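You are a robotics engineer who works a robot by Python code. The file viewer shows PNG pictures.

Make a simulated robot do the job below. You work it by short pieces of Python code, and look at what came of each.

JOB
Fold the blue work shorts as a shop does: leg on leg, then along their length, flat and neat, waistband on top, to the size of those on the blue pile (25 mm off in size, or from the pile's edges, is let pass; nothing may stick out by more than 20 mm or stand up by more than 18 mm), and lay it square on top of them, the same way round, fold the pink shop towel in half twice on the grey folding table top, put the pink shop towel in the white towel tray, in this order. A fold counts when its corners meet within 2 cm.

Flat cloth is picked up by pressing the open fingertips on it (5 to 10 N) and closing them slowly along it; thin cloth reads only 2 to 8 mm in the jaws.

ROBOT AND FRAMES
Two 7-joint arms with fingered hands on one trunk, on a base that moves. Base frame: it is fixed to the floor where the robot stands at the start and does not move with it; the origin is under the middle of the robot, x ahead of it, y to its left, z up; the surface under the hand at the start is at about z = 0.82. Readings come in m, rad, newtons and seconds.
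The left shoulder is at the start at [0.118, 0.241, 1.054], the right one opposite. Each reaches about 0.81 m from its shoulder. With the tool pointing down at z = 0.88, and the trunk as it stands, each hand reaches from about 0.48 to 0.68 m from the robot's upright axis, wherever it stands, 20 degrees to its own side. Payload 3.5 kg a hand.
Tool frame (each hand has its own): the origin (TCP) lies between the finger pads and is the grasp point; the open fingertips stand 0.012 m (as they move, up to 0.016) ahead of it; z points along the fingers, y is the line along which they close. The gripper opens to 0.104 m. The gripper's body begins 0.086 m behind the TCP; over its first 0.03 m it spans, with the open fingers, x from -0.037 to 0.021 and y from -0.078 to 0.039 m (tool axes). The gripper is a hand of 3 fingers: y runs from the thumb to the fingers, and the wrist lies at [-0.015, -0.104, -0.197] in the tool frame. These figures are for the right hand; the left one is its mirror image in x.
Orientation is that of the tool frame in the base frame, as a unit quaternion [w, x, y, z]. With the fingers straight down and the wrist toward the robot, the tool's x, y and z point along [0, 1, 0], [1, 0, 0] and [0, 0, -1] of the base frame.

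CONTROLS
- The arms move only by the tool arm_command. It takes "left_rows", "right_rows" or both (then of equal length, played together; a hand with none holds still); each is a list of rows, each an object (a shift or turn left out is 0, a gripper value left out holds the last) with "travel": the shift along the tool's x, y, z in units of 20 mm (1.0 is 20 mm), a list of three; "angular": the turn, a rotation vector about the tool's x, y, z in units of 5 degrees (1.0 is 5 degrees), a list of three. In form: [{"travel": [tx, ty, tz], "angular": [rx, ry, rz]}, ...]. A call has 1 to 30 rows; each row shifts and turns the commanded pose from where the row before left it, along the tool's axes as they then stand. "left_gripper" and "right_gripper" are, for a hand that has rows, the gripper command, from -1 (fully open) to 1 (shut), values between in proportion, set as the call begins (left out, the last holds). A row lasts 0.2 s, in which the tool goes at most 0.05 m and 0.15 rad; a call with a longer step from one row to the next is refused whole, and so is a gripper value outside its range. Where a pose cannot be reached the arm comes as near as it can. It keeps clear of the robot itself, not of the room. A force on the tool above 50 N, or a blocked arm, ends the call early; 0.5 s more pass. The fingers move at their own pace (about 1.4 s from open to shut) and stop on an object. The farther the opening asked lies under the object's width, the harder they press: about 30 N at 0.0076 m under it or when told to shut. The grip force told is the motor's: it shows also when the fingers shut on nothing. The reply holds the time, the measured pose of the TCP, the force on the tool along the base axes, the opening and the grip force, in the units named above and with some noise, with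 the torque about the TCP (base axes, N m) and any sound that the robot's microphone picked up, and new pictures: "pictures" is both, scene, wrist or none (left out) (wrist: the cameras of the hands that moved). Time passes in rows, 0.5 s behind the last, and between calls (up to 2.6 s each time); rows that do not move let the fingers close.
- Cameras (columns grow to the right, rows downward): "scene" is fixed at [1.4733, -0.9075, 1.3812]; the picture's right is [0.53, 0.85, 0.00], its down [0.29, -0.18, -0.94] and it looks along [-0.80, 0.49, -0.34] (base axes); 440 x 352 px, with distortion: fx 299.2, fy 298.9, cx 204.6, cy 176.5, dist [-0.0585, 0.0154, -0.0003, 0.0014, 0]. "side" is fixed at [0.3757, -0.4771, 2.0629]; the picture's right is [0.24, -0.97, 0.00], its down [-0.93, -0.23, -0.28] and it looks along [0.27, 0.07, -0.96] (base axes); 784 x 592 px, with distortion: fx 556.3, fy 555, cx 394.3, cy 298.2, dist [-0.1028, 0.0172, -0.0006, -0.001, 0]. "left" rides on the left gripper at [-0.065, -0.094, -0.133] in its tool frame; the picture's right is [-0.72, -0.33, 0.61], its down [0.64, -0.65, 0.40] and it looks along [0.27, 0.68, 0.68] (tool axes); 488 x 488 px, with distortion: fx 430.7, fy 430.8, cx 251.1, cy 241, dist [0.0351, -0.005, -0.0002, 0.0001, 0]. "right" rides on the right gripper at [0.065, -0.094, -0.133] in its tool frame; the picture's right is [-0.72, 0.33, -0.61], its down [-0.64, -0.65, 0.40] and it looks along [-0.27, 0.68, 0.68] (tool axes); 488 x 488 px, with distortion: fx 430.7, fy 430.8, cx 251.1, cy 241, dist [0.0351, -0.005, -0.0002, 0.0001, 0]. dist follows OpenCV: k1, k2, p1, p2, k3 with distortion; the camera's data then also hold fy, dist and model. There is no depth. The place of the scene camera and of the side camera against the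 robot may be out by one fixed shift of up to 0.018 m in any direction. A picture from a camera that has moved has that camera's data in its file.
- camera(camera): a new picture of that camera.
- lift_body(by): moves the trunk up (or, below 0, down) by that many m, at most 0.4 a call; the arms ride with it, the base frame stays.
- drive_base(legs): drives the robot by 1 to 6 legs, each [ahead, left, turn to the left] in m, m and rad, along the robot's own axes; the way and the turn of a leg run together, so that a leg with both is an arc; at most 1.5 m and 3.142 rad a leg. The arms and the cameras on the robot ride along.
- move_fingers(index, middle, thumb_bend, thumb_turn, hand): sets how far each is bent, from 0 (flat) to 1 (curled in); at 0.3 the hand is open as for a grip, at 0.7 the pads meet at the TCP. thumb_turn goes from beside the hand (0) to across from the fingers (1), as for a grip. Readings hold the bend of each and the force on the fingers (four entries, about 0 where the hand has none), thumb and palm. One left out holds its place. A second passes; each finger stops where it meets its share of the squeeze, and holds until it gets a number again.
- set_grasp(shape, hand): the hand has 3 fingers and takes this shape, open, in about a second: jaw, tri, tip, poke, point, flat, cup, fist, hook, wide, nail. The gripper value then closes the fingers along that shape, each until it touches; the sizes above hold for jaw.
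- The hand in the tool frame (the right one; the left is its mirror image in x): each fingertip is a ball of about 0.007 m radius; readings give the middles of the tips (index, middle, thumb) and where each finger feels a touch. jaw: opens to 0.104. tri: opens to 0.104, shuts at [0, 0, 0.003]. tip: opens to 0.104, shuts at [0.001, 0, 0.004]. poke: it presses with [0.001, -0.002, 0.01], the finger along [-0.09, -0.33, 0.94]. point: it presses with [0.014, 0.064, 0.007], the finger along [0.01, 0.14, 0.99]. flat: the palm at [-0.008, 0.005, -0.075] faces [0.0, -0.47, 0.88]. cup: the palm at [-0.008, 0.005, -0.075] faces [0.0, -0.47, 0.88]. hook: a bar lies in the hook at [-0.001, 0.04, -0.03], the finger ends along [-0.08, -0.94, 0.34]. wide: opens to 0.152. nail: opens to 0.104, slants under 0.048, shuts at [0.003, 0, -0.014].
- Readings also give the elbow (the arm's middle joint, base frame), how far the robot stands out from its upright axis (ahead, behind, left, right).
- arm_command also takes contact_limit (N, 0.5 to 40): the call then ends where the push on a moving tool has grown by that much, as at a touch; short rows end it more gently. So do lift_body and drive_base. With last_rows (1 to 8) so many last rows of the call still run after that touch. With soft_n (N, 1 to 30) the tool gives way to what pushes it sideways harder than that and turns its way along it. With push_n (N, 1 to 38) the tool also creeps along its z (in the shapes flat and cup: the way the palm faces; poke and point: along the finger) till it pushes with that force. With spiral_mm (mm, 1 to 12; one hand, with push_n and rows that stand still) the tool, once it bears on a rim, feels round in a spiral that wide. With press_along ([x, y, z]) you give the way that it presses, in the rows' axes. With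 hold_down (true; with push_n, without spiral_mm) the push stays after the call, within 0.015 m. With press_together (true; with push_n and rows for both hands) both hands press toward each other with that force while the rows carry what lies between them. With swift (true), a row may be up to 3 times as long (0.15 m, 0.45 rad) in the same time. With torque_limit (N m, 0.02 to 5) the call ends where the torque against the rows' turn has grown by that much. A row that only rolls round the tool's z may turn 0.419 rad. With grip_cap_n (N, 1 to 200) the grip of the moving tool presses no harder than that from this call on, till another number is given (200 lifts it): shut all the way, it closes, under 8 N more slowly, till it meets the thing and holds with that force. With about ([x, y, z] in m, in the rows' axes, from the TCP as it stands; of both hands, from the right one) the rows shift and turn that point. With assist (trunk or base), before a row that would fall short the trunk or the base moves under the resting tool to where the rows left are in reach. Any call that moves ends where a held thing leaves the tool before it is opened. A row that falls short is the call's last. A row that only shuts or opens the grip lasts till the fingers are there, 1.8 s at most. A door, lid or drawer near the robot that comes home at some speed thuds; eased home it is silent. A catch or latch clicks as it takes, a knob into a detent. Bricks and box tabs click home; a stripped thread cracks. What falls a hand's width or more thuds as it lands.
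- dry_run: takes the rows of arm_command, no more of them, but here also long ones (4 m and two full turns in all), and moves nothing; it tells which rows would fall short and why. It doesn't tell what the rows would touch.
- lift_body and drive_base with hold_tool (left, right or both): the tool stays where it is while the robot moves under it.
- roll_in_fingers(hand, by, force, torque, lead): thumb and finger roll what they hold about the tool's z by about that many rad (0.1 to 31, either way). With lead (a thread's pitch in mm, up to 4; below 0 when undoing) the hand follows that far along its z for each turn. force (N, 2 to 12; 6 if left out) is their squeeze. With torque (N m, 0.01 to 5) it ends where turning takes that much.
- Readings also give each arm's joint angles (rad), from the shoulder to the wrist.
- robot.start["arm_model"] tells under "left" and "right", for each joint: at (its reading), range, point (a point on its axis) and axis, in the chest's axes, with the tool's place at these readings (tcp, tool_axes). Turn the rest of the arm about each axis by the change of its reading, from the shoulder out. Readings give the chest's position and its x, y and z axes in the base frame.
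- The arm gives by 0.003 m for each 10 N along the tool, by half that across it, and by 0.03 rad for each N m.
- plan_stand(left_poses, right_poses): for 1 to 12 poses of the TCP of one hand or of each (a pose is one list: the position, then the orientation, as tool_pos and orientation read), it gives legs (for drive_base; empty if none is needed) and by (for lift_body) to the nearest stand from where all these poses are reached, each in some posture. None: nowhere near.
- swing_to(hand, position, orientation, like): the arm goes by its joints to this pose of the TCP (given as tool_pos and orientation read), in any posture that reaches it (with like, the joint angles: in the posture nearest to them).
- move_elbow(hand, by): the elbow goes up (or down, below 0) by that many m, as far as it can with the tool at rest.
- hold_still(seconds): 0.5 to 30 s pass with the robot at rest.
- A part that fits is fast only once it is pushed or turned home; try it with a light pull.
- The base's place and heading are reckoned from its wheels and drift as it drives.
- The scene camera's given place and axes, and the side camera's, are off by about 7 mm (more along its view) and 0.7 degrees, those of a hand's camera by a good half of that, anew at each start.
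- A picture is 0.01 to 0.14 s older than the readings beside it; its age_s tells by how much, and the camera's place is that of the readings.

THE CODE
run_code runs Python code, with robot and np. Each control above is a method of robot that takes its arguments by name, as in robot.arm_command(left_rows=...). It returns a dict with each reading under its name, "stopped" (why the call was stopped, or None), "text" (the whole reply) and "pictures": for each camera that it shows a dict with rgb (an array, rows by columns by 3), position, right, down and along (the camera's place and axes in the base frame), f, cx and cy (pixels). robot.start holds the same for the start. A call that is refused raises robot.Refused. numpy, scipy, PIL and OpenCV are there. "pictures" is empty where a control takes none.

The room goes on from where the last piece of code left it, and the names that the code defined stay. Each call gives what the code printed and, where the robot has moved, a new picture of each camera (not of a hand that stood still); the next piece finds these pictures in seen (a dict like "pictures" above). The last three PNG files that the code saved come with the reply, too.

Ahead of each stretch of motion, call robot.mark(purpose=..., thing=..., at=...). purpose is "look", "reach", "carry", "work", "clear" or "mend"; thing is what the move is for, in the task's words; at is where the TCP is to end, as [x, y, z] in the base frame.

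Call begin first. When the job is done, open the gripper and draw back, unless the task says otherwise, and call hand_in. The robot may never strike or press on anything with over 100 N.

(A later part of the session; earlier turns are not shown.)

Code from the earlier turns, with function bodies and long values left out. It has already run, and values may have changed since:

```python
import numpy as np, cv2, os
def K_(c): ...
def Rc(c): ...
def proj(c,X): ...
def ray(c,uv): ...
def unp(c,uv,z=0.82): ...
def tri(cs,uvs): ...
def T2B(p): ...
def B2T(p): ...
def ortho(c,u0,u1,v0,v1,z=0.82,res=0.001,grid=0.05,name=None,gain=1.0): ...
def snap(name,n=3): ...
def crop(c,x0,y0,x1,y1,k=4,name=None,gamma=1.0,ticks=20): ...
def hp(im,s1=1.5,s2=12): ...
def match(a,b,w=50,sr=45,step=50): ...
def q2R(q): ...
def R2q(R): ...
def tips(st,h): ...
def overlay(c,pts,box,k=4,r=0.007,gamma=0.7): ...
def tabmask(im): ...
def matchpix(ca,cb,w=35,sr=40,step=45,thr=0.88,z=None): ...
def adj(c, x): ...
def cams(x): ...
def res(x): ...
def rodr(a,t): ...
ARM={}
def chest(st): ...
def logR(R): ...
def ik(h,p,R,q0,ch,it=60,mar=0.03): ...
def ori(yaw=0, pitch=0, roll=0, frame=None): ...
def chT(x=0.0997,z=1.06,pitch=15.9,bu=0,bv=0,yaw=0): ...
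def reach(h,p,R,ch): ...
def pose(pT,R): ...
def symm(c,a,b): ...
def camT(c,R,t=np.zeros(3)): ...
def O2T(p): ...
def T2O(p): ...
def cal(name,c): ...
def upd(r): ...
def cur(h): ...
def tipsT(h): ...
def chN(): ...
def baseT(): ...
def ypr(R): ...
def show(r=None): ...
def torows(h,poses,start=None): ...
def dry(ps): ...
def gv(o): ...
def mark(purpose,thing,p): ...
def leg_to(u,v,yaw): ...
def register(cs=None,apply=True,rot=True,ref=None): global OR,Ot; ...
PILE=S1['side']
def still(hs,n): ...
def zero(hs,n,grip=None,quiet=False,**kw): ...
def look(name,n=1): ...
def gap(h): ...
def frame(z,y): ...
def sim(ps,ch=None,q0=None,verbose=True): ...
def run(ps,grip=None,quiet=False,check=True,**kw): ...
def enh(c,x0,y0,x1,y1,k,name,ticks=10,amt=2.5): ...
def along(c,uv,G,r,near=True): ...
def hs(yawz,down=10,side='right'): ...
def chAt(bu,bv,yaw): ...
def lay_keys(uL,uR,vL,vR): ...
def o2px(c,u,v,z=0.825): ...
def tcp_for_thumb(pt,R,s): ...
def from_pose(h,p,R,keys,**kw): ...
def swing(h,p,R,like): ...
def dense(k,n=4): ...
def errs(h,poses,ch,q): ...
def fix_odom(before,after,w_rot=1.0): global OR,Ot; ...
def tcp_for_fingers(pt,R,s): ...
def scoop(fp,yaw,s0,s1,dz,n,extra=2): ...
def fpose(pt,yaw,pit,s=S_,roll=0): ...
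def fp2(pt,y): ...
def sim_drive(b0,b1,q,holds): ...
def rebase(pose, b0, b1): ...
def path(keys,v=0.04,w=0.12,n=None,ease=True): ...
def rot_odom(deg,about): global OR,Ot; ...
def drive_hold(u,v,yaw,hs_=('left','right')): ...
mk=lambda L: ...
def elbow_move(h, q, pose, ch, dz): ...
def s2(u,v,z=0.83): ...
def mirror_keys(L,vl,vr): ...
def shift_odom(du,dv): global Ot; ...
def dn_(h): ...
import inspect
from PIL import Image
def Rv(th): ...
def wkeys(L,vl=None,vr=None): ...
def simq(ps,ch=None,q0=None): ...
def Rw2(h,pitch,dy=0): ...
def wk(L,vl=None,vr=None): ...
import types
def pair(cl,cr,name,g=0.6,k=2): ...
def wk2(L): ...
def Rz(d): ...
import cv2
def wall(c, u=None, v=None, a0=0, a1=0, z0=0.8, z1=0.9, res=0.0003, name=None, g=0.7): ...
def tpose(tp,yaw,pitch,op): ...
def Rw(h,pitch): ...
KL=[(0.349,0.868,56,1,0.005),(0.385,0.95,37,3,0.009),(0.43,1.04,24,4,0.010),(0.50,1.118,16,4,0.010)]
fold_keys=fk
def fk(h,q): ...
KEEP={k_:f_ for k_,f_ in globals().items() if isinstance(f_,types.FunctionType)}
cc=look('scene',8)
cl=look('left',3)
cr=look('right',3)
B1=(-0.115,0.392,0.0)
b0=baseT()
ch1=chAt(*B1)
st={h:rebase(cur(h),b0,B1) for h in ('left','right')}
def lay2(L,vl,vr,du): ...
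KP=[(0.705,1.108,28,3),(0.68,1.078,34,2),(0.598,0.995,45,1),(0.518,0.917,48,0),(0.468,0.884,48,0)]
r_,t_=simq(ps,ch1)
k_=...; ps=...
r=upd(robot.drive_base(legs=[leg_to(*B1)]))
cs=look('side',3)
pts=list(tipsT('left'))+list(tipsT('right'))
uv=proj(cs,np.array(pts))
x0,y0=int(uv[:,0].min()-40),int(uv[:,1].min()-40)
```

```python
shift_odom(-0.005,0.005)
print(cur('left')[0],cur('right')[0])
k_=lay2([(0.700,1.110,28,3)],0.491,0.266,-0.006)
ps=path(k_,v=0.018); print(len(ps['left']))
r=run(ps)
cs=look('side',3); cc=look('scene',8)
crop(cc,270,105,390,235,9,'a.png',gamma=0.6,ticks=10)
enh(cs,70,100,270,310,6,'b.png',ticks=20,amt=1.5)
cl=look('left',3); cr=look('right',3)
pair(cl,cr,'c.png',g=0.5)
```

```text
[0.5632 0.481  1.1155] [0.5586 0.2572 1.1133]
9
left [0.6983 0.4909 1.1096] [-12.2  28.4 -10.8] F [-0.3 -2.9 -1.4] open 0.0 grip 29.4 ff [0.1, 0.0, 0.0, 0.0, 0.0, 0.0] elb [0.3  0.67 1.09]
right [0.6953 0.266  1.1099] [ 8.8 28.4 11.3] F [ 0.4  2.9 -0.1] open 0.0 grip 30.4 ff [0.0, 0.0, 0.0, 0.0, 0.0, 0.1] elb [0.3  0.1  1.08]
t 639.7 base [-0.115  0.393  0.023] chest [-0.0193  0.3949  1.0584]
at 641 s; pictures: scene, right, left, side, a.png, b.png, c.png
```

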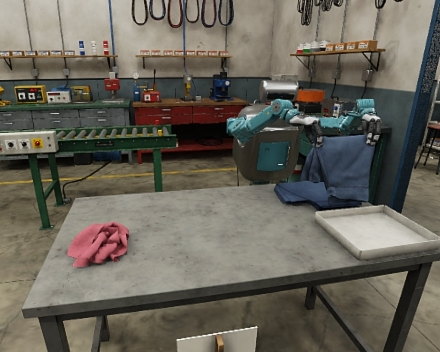

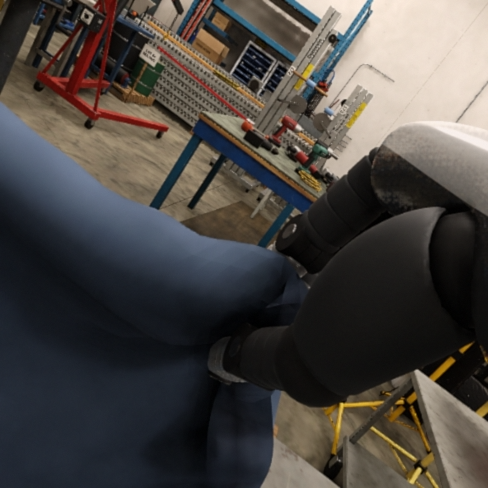

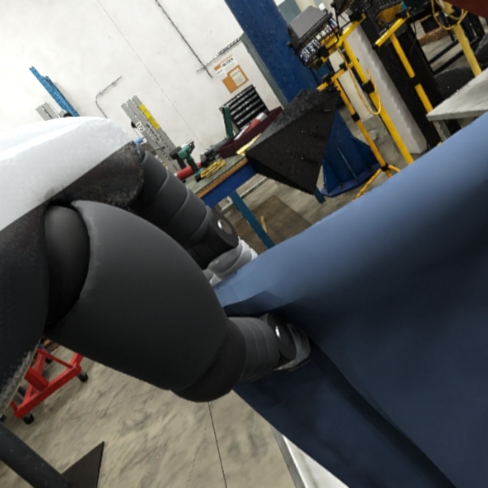

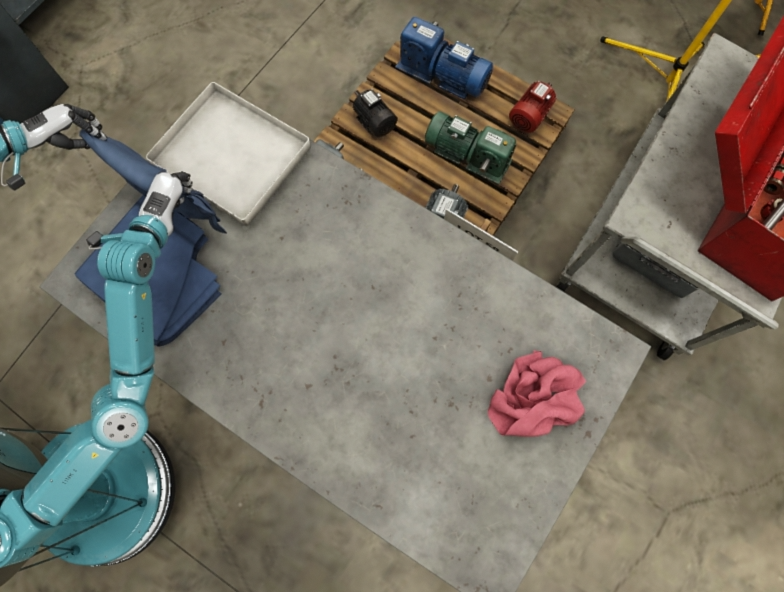

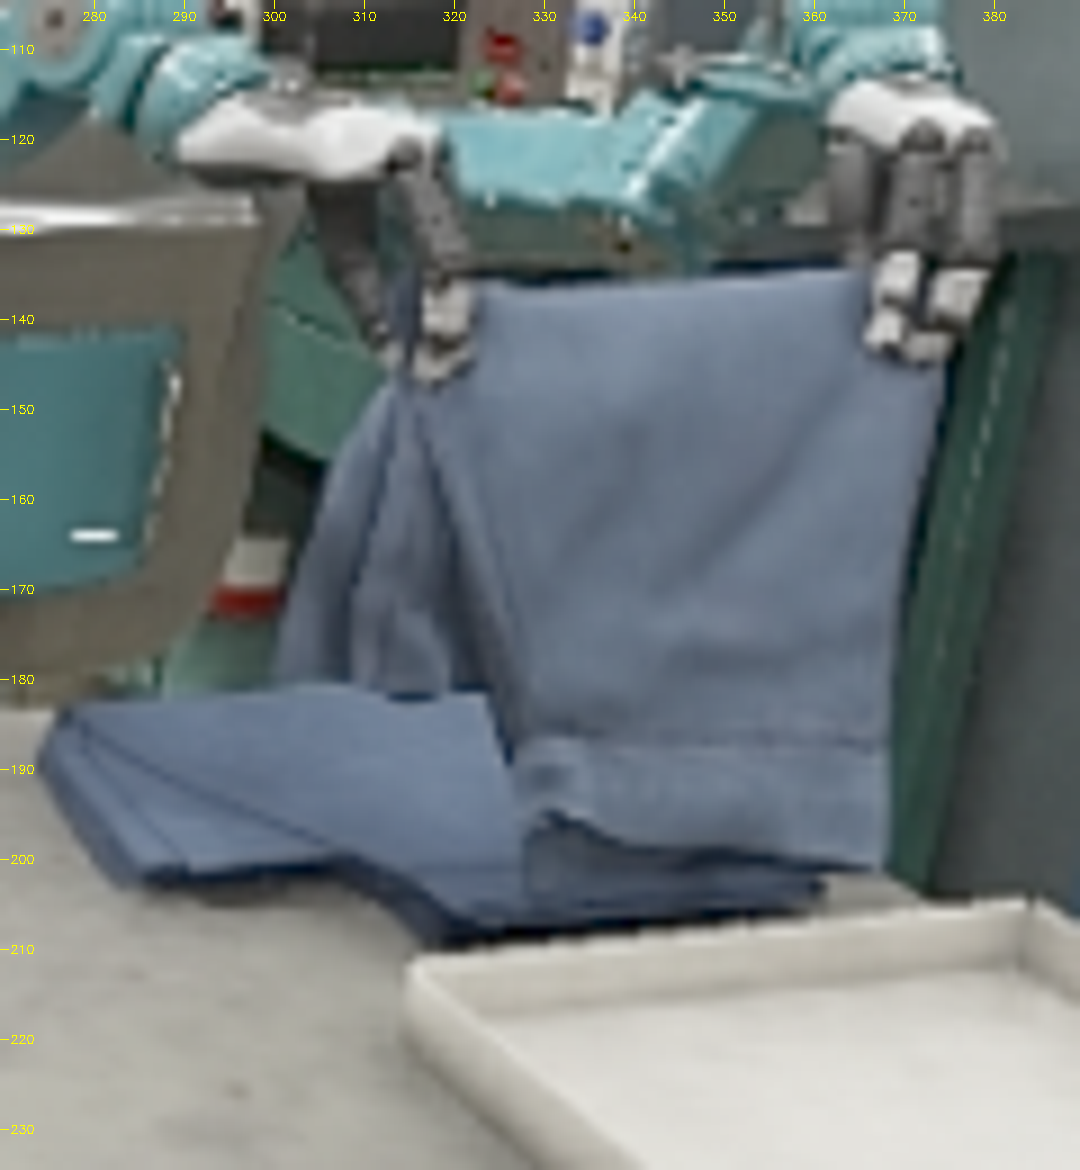

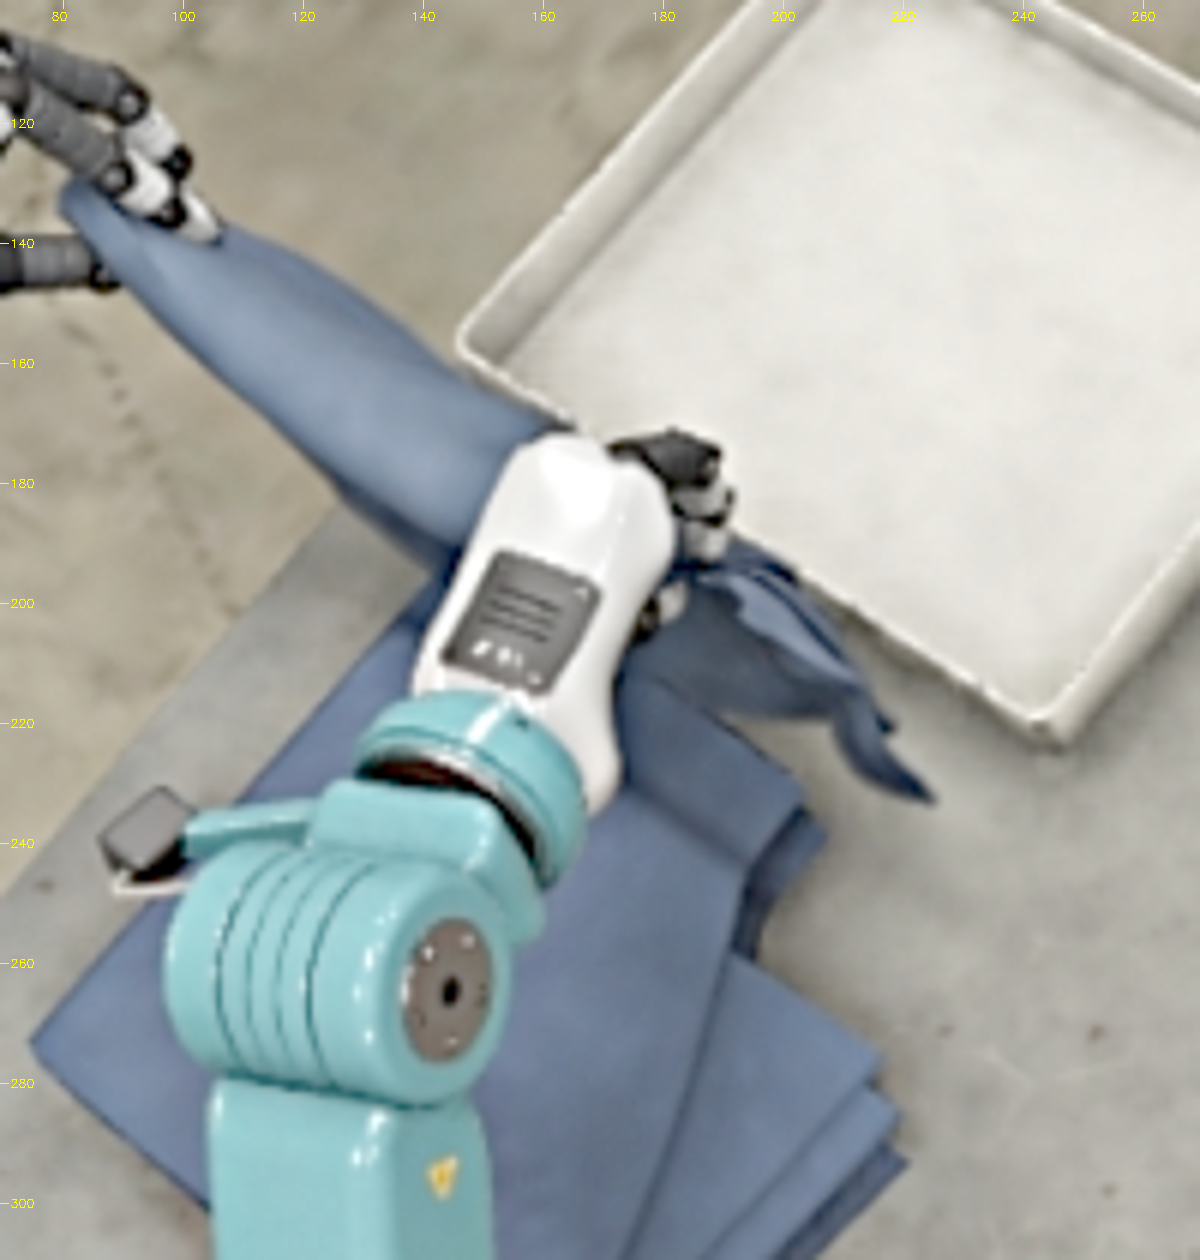

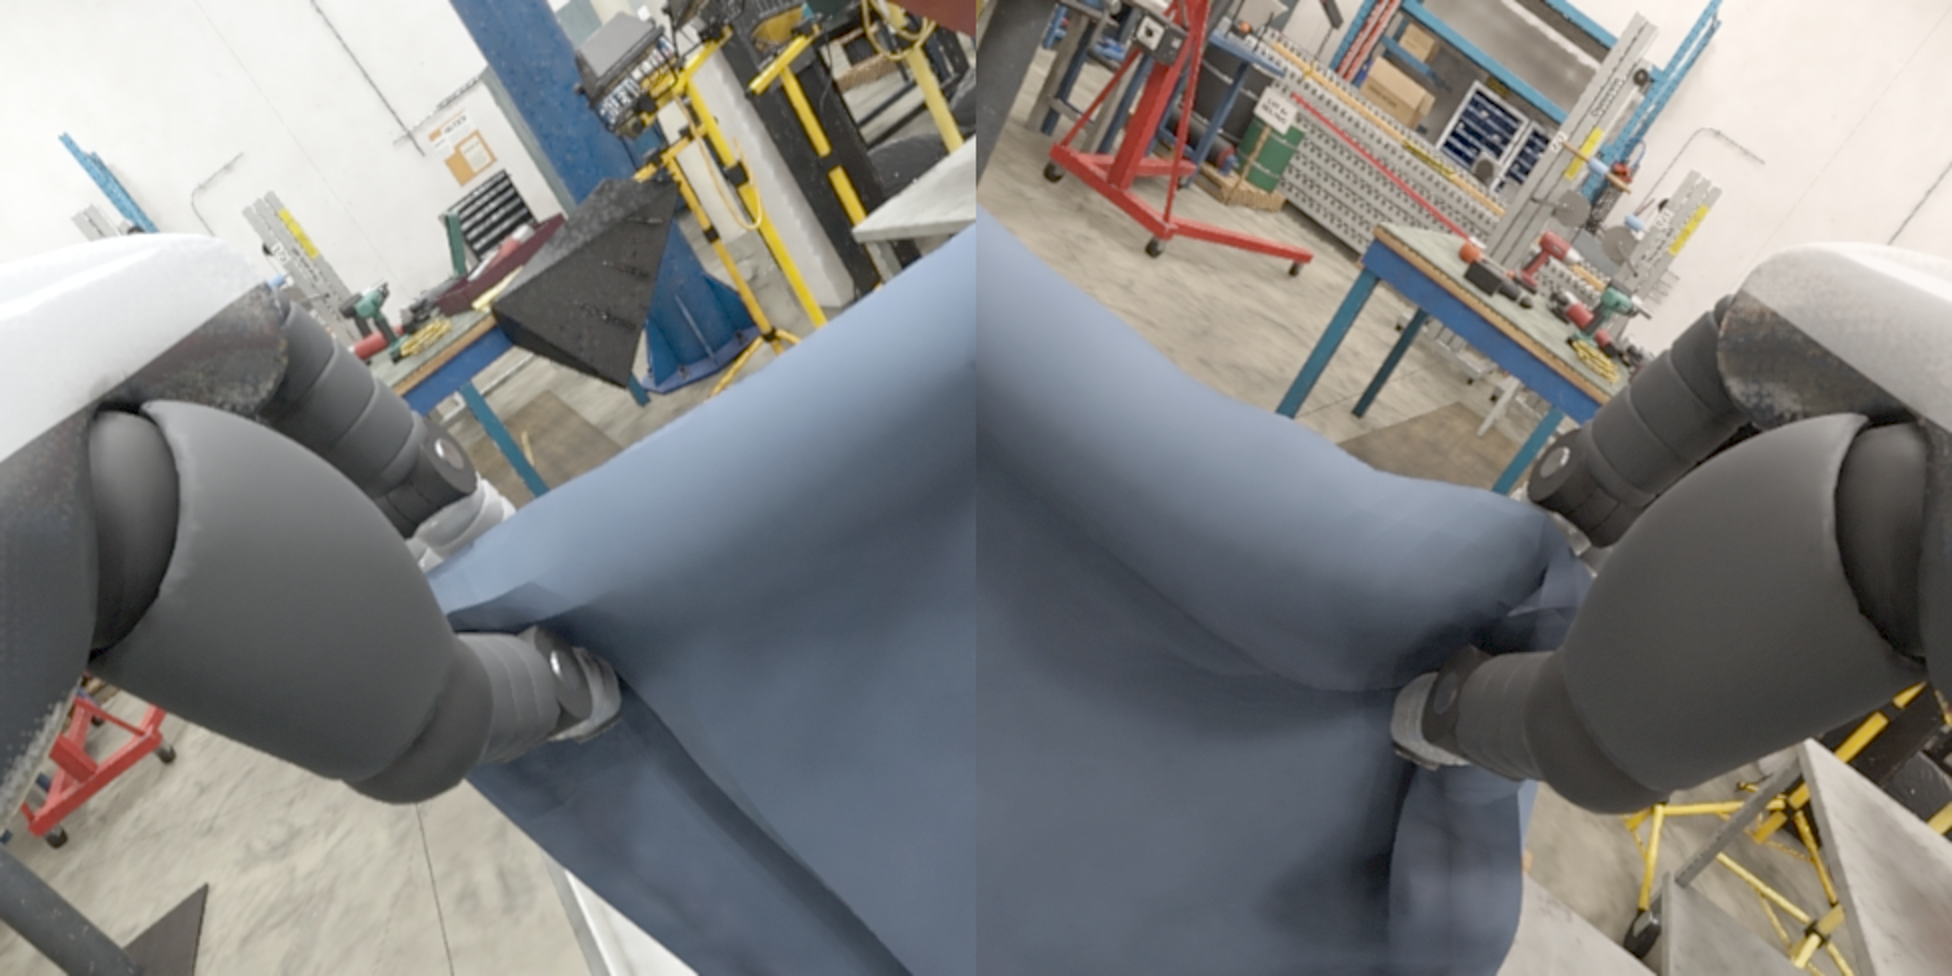

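```python
for nm,uv in [('waist left',(367.8,201)),('waist right inner',(328,204)),('waist right outer',(327,197)),('pile far-left top',(361,203)),('pile far-right top',(322,207)),('hem corner',(299.5,180.5))]:
    print(nm,[unp(cc,np.array([uv]),z)[0].round(3) for z in (0.85,0.865,0.875,0.885,0.90)])
print('hem',tri([cc,cs],[(299.5,180.5),(225,233)]))
pts=list(tipsT('left'))+list(tipsT('right'))
Image.fromarray(overlay(cc,pts,(295,120,390,170),12)).save('a.png')
Image.fromarray(overlay(cs,pts,(70,110,230,230),8)).save('b.png')
```

```text
waist left [array([0.704, 0.542, 0.85 ]), array([0.732, 0.516, 0.865]), array([0.751, 0.499, 0.875]), array([0.77 , 0.482, 0.885]), array([0.798, 0.456, 0.9  ])]
waist right inner [array([0.697, 0.355, 0.85 ]), array([0.726, 0.334, 0.865]), array([0.744, 0.321, 0.875]), array([0.763, 0.307, 0.885]), array([0.791, 0.287, 0.9  ])]
waist right outer [array([0.632, 0.391, 0.85 ]), array([0.662, 0.37 , 0.865]), array([0.682, 0.356, 0.875]), array([0.702, 0.341, 0.885]), array([0.732, 0.32 , 0.9  ])]
pile far-left top [array([0.716, 0.499, 0.85 ]), array([0.744, 0.474, 0.865]), array([0.762, 0.458, 0.875]), array([0.781, 0.442, 0.885]), array([0.808, 0.417, 0.9  ])]
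pile far-right top [array([0.718, 0.314, 0.85 ]), array([0.746, 0.295, 0.865]), array([0.764, 0.282, 0.875]), array([0.783, 0.269, 0.885]), array([0.81, 0.25, 0.9 ])]
hem corner [array([0.422, 0.37 , 0.85 ]), array([0.458, 0.349, 0.865]), array([0.482, 0.335, 0.875]), array([0.506, 0.321, 0.885]), array([0.542, 0.301, 0.9  ])]
hem (array([0.6968, 0.2126, 0.9653]), [0.0018, 0.0018])
at 641 s; pictures: a.png, b.png
```

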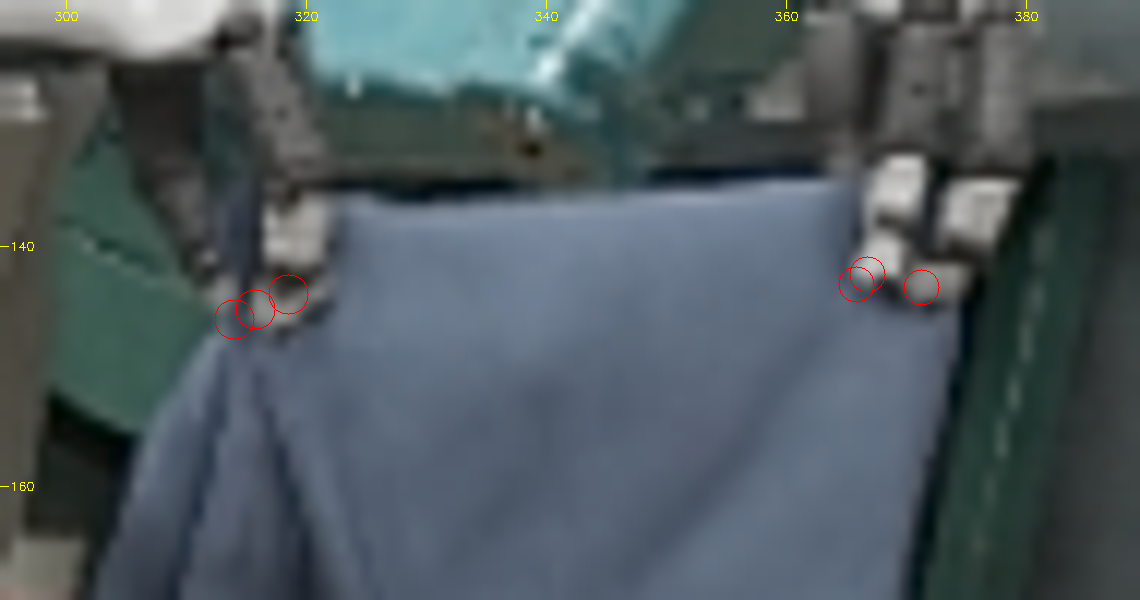

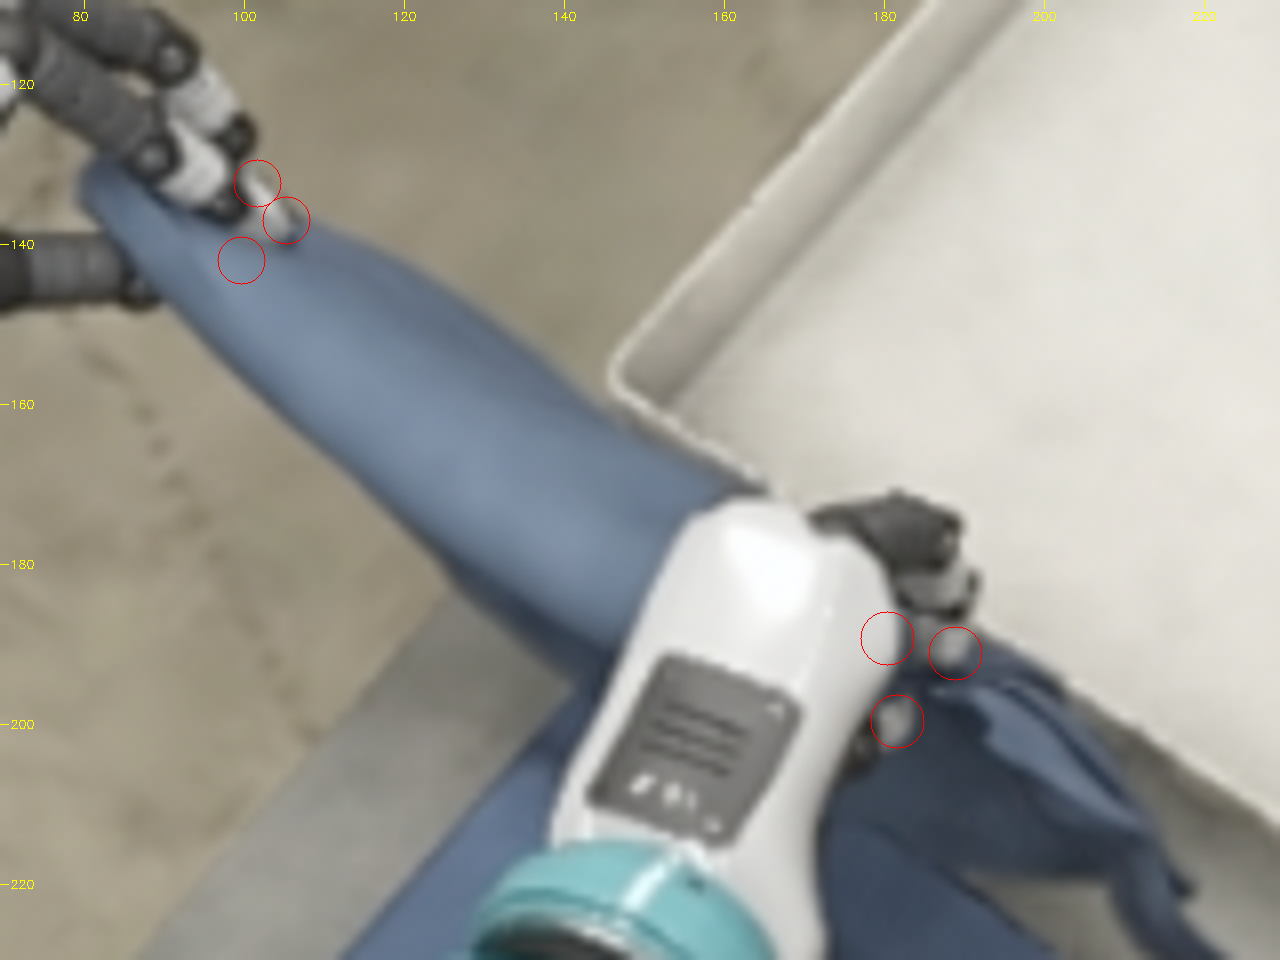

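```python
k_=lay2([(0.681,1.087,33,2),(0.603,0.996,44,1),(0.570,0.965,46,1)],0.492,0.267,-0.006)
ps=path(k_,v=0.016); print(len(ps['left']))
r=run(ps)
cs=look('side',3); cc=look('scene',8)
crop(cc,265,140,385,225,10,'a.png',gamma=0.6,ticks=10)
enh(cs,50,150,250,360,6,'b.png',ticks=20,amt=1.5)
cl=look('left',3); cr=look('right',3)
pair(cl,cr,'c.png',g=0.5)
```

```text
14
left [0.5719 0.4908 0.9647] [-11.   46.5  -8.4] F [ 0.1 -1.2 -0.5] open 0.0 grip 29.9 ff [0.0, 0.0, 0.1, 0.0, 0.0, 0.1] elb [0.22 0.79 0.91]
right [0.5643 0.2677 0.9662] [ 8.5 46.4  8.1] F [-0.8  1.2 -0.2] open 0.0 grip 30.1 ff [0.0, 0.0, 0.0, 0.1, 0.1, 0.1] elb [ 0.21 -0.01  0.91]
t 644.4 base [-0.115  0.393  0.023] chest [-0.0193  0.395   1.0581]
at 645 s; pictures: scene, right, left, side, a.png, b.png, c.png
```

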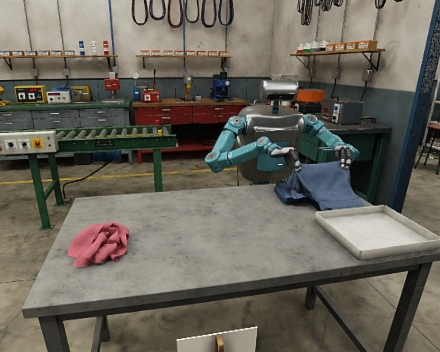

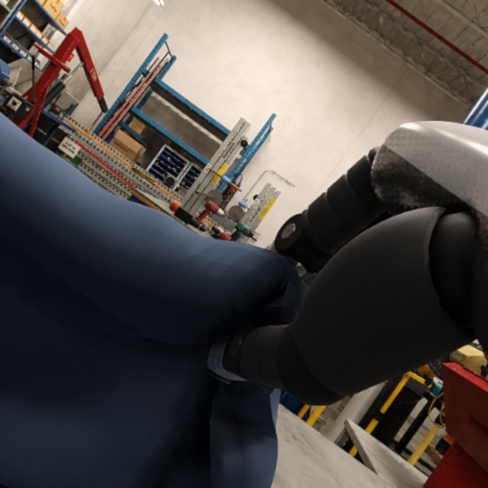

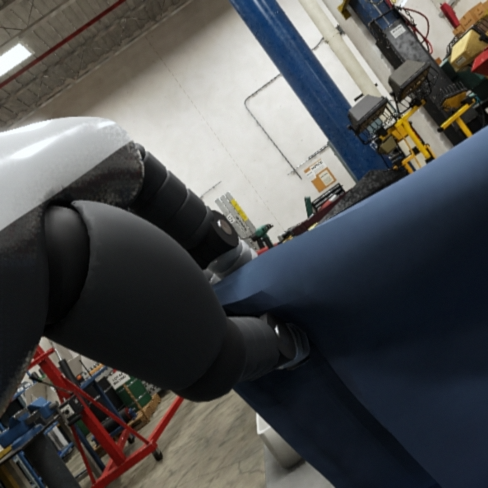

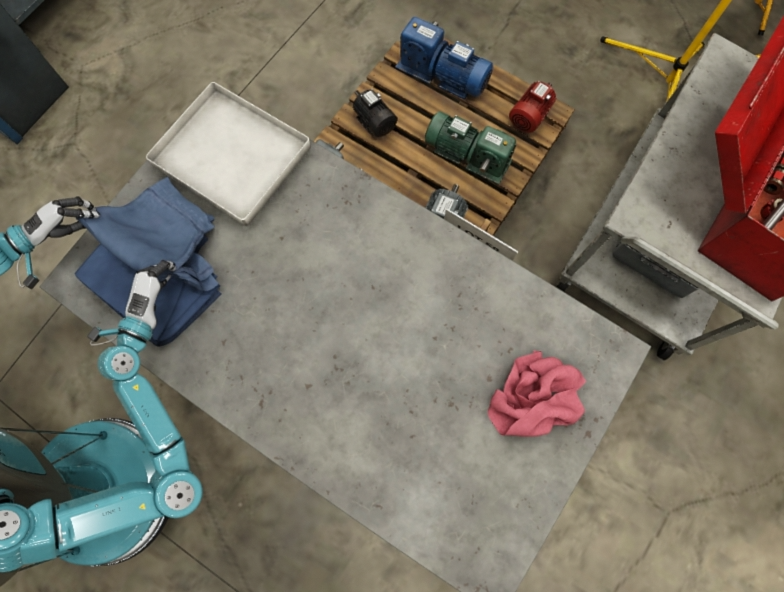

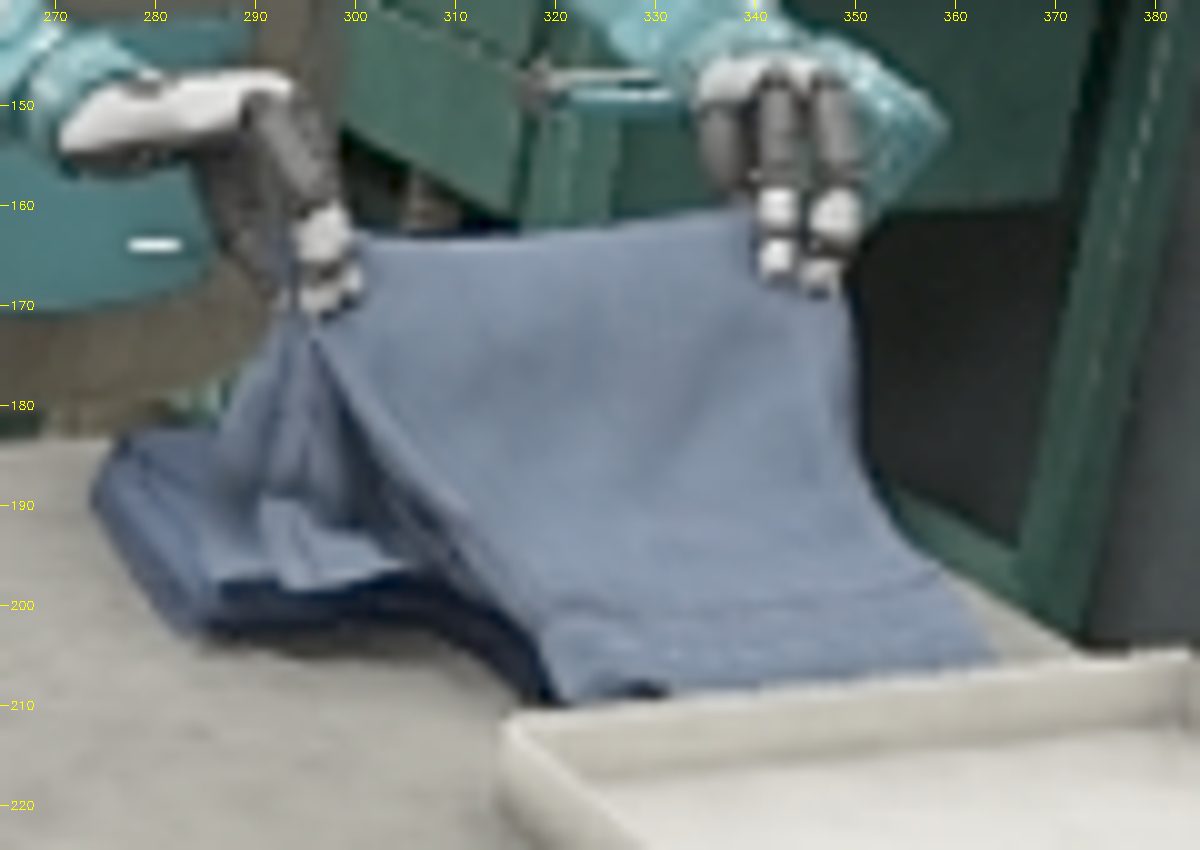

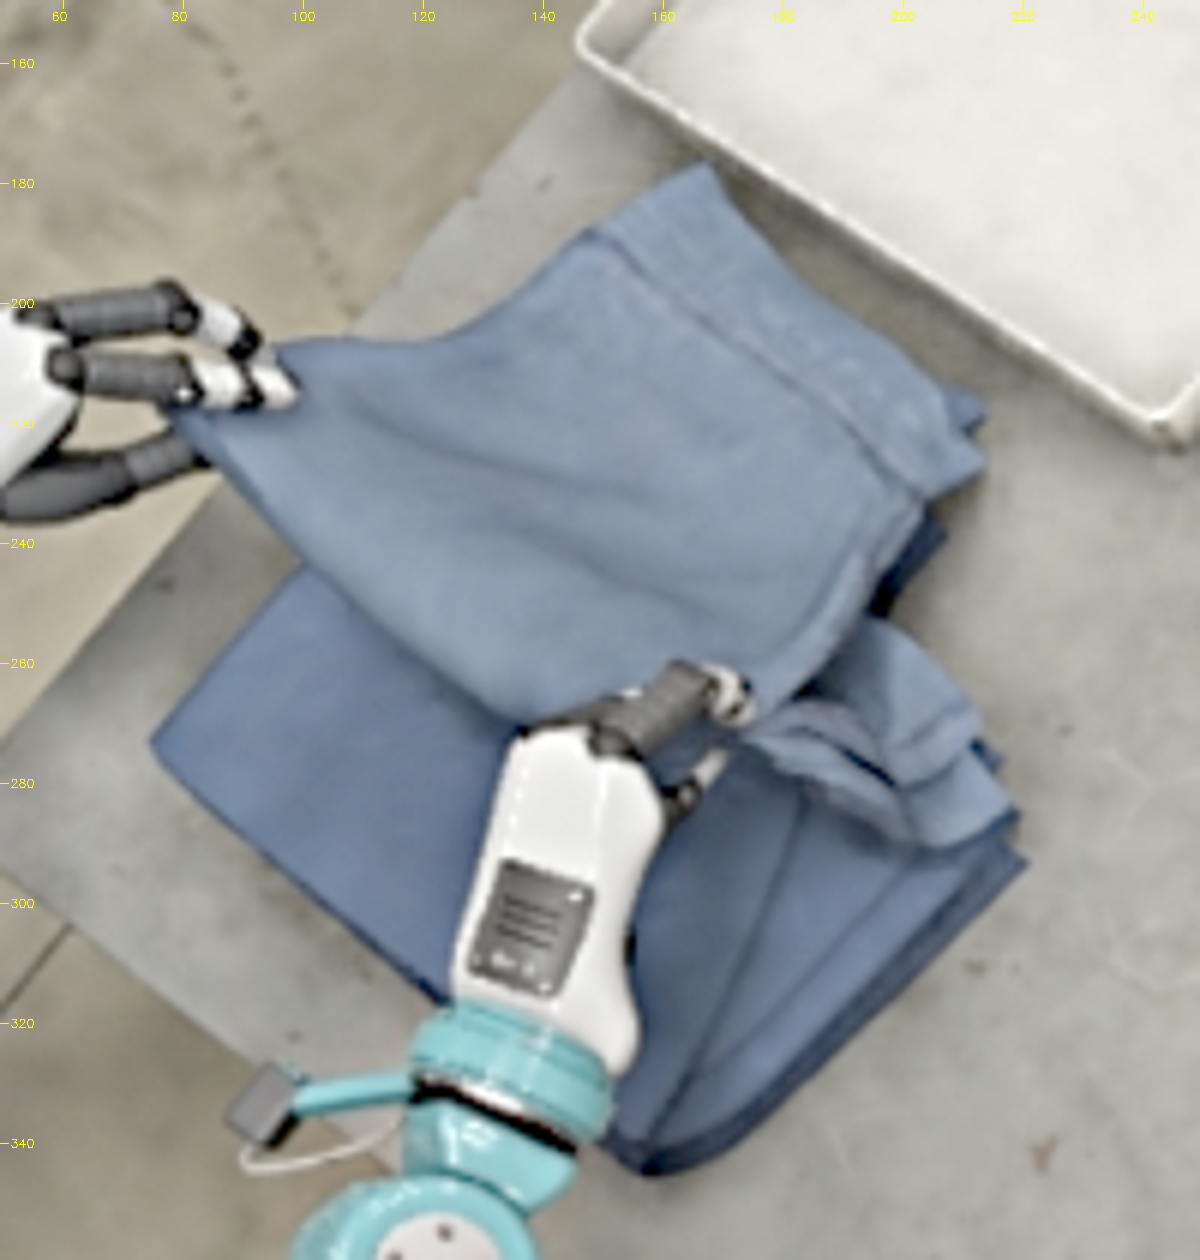

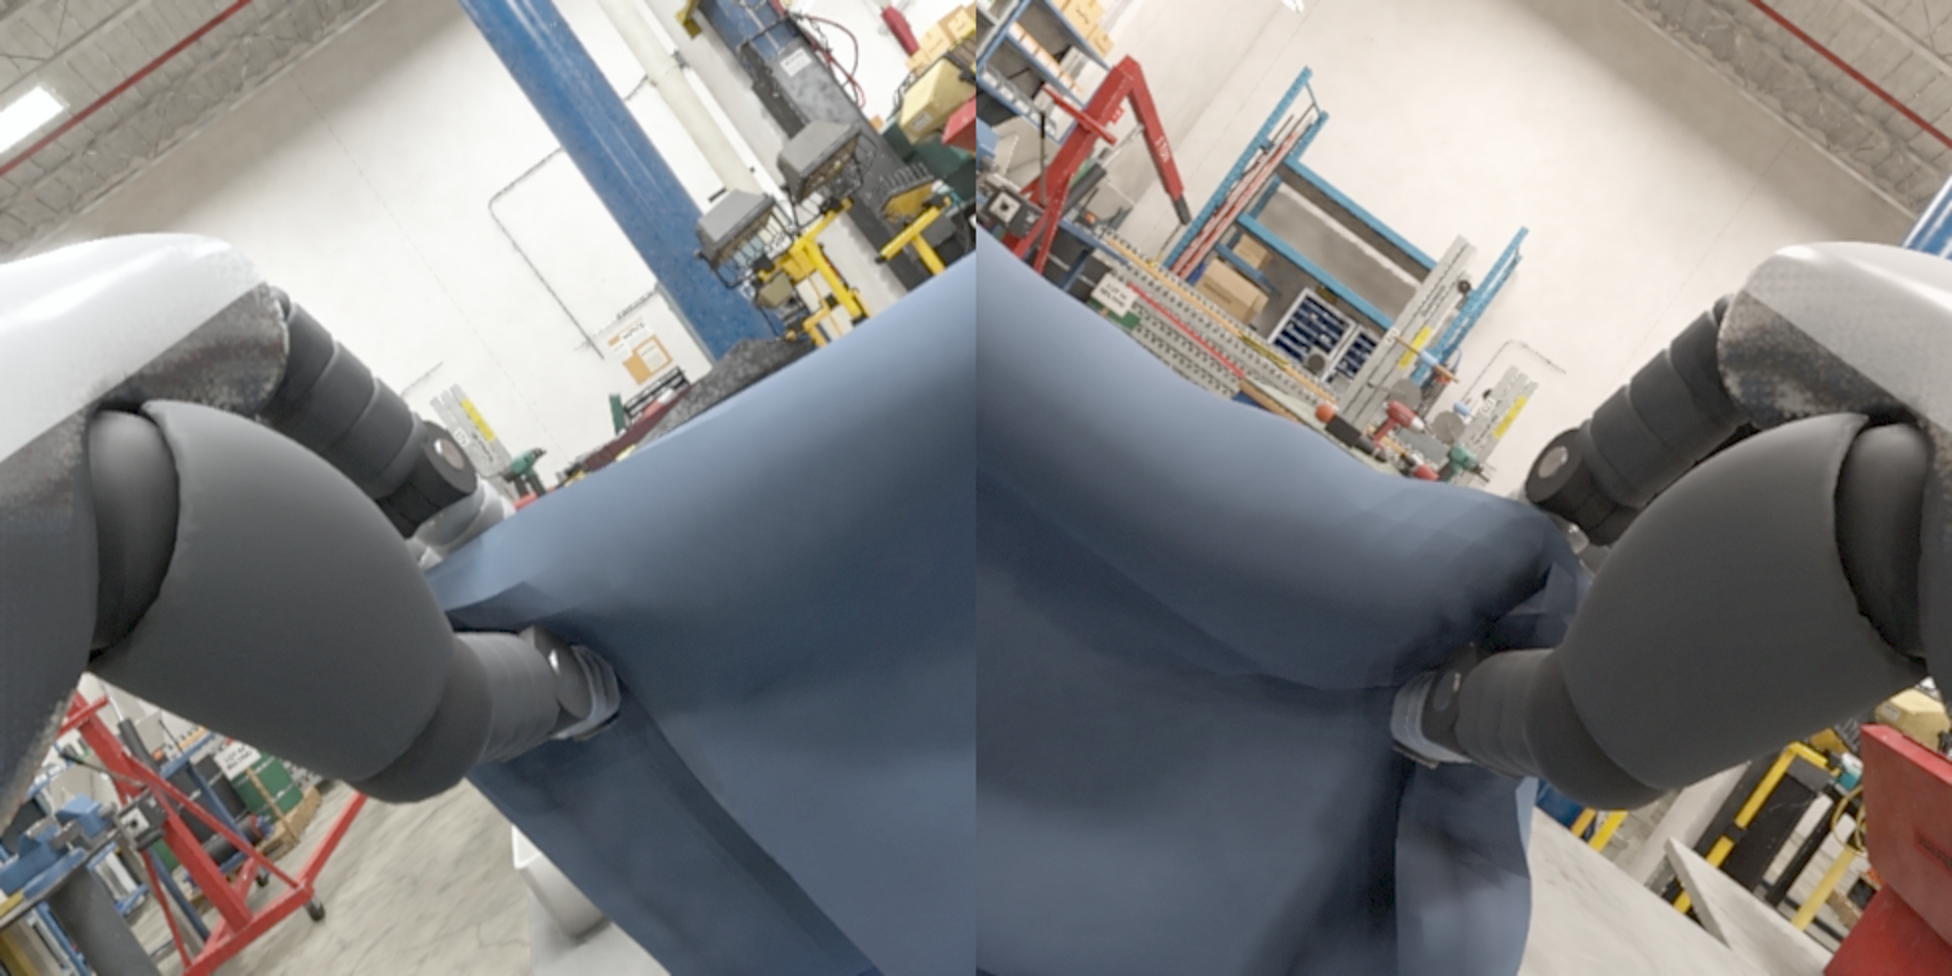

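```python
k_=lay2([(0.522,0.924,48,0),(0.482,0.895,48,0)],0.493,0.268,-0.006)
ps=path(k_,v=0.014); print(len(ps['left']))
r=run(ps)
cs=look('side',4); cc=look('scene',8)
crop(cc,255,150,375,225,10,'a.png',gamma=0.6,ticks=10)
def edges_on(im,ref):
    g=cv2.GaussianBlur((ref[...,2].astype(float)-ref[...,0]),(0,0),2)
    m=(g>18).astype(np.uint8); cn,_=cv2.findContours(m,cv2.RETR_EXTERNAL,cv2.CHAIN_APPROX_NONE)
    out=im.copy(); cv2.drawContours(out,[max(cn,key=len)],-1,(255,60,60),1); return out
def vs_pile(c,name,z=0.86,zp=0.845):
    a_=np.array(ortho(c,0.36,0.79,0.14,0.60,z=z,res=0.0004,grid=0.05,gain=1.4)); b_=np.array(ortho(PILE,0.36,0.79,0.14,0.60,z=zp,res=0.0004,grid=5,gain=1.4))
    Image.fromarray(edges_on(a_,b_)).save(name)
vs_pile(cs,'b.png')
cl=look('left',3); cr=look('right',3)
pair(cl,cr,'c.png',g=0.5)
```

```text
10
left [0.4802 0.4922 0.8953] [-11.8  48.6  -7.1] F [ 0.9 -2.2 -0.6] open 0.0 grip 30.0 ff [0.1, 0.0, 0.0, 0.1, 0.1, 0.0] elb [0.16 0.81 0.86]
right [0.4759 0.2661 0.8938] [ 8.7 48.4  7. ] F [ 0.9  1.7 -0.8] open 0.0 grip 30.0 ff [0.0, 0.0, 0.0, 0.0, 0.1, 0.0] elb [ 0.13 -0.03  0.85]
t 647.3 base [-0.115  0.393  0.023] chest [-0.0192  0.3949  1.0581]
at 647 s; pictures: scene, right, left, side, a.png, b.png, c.png
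```

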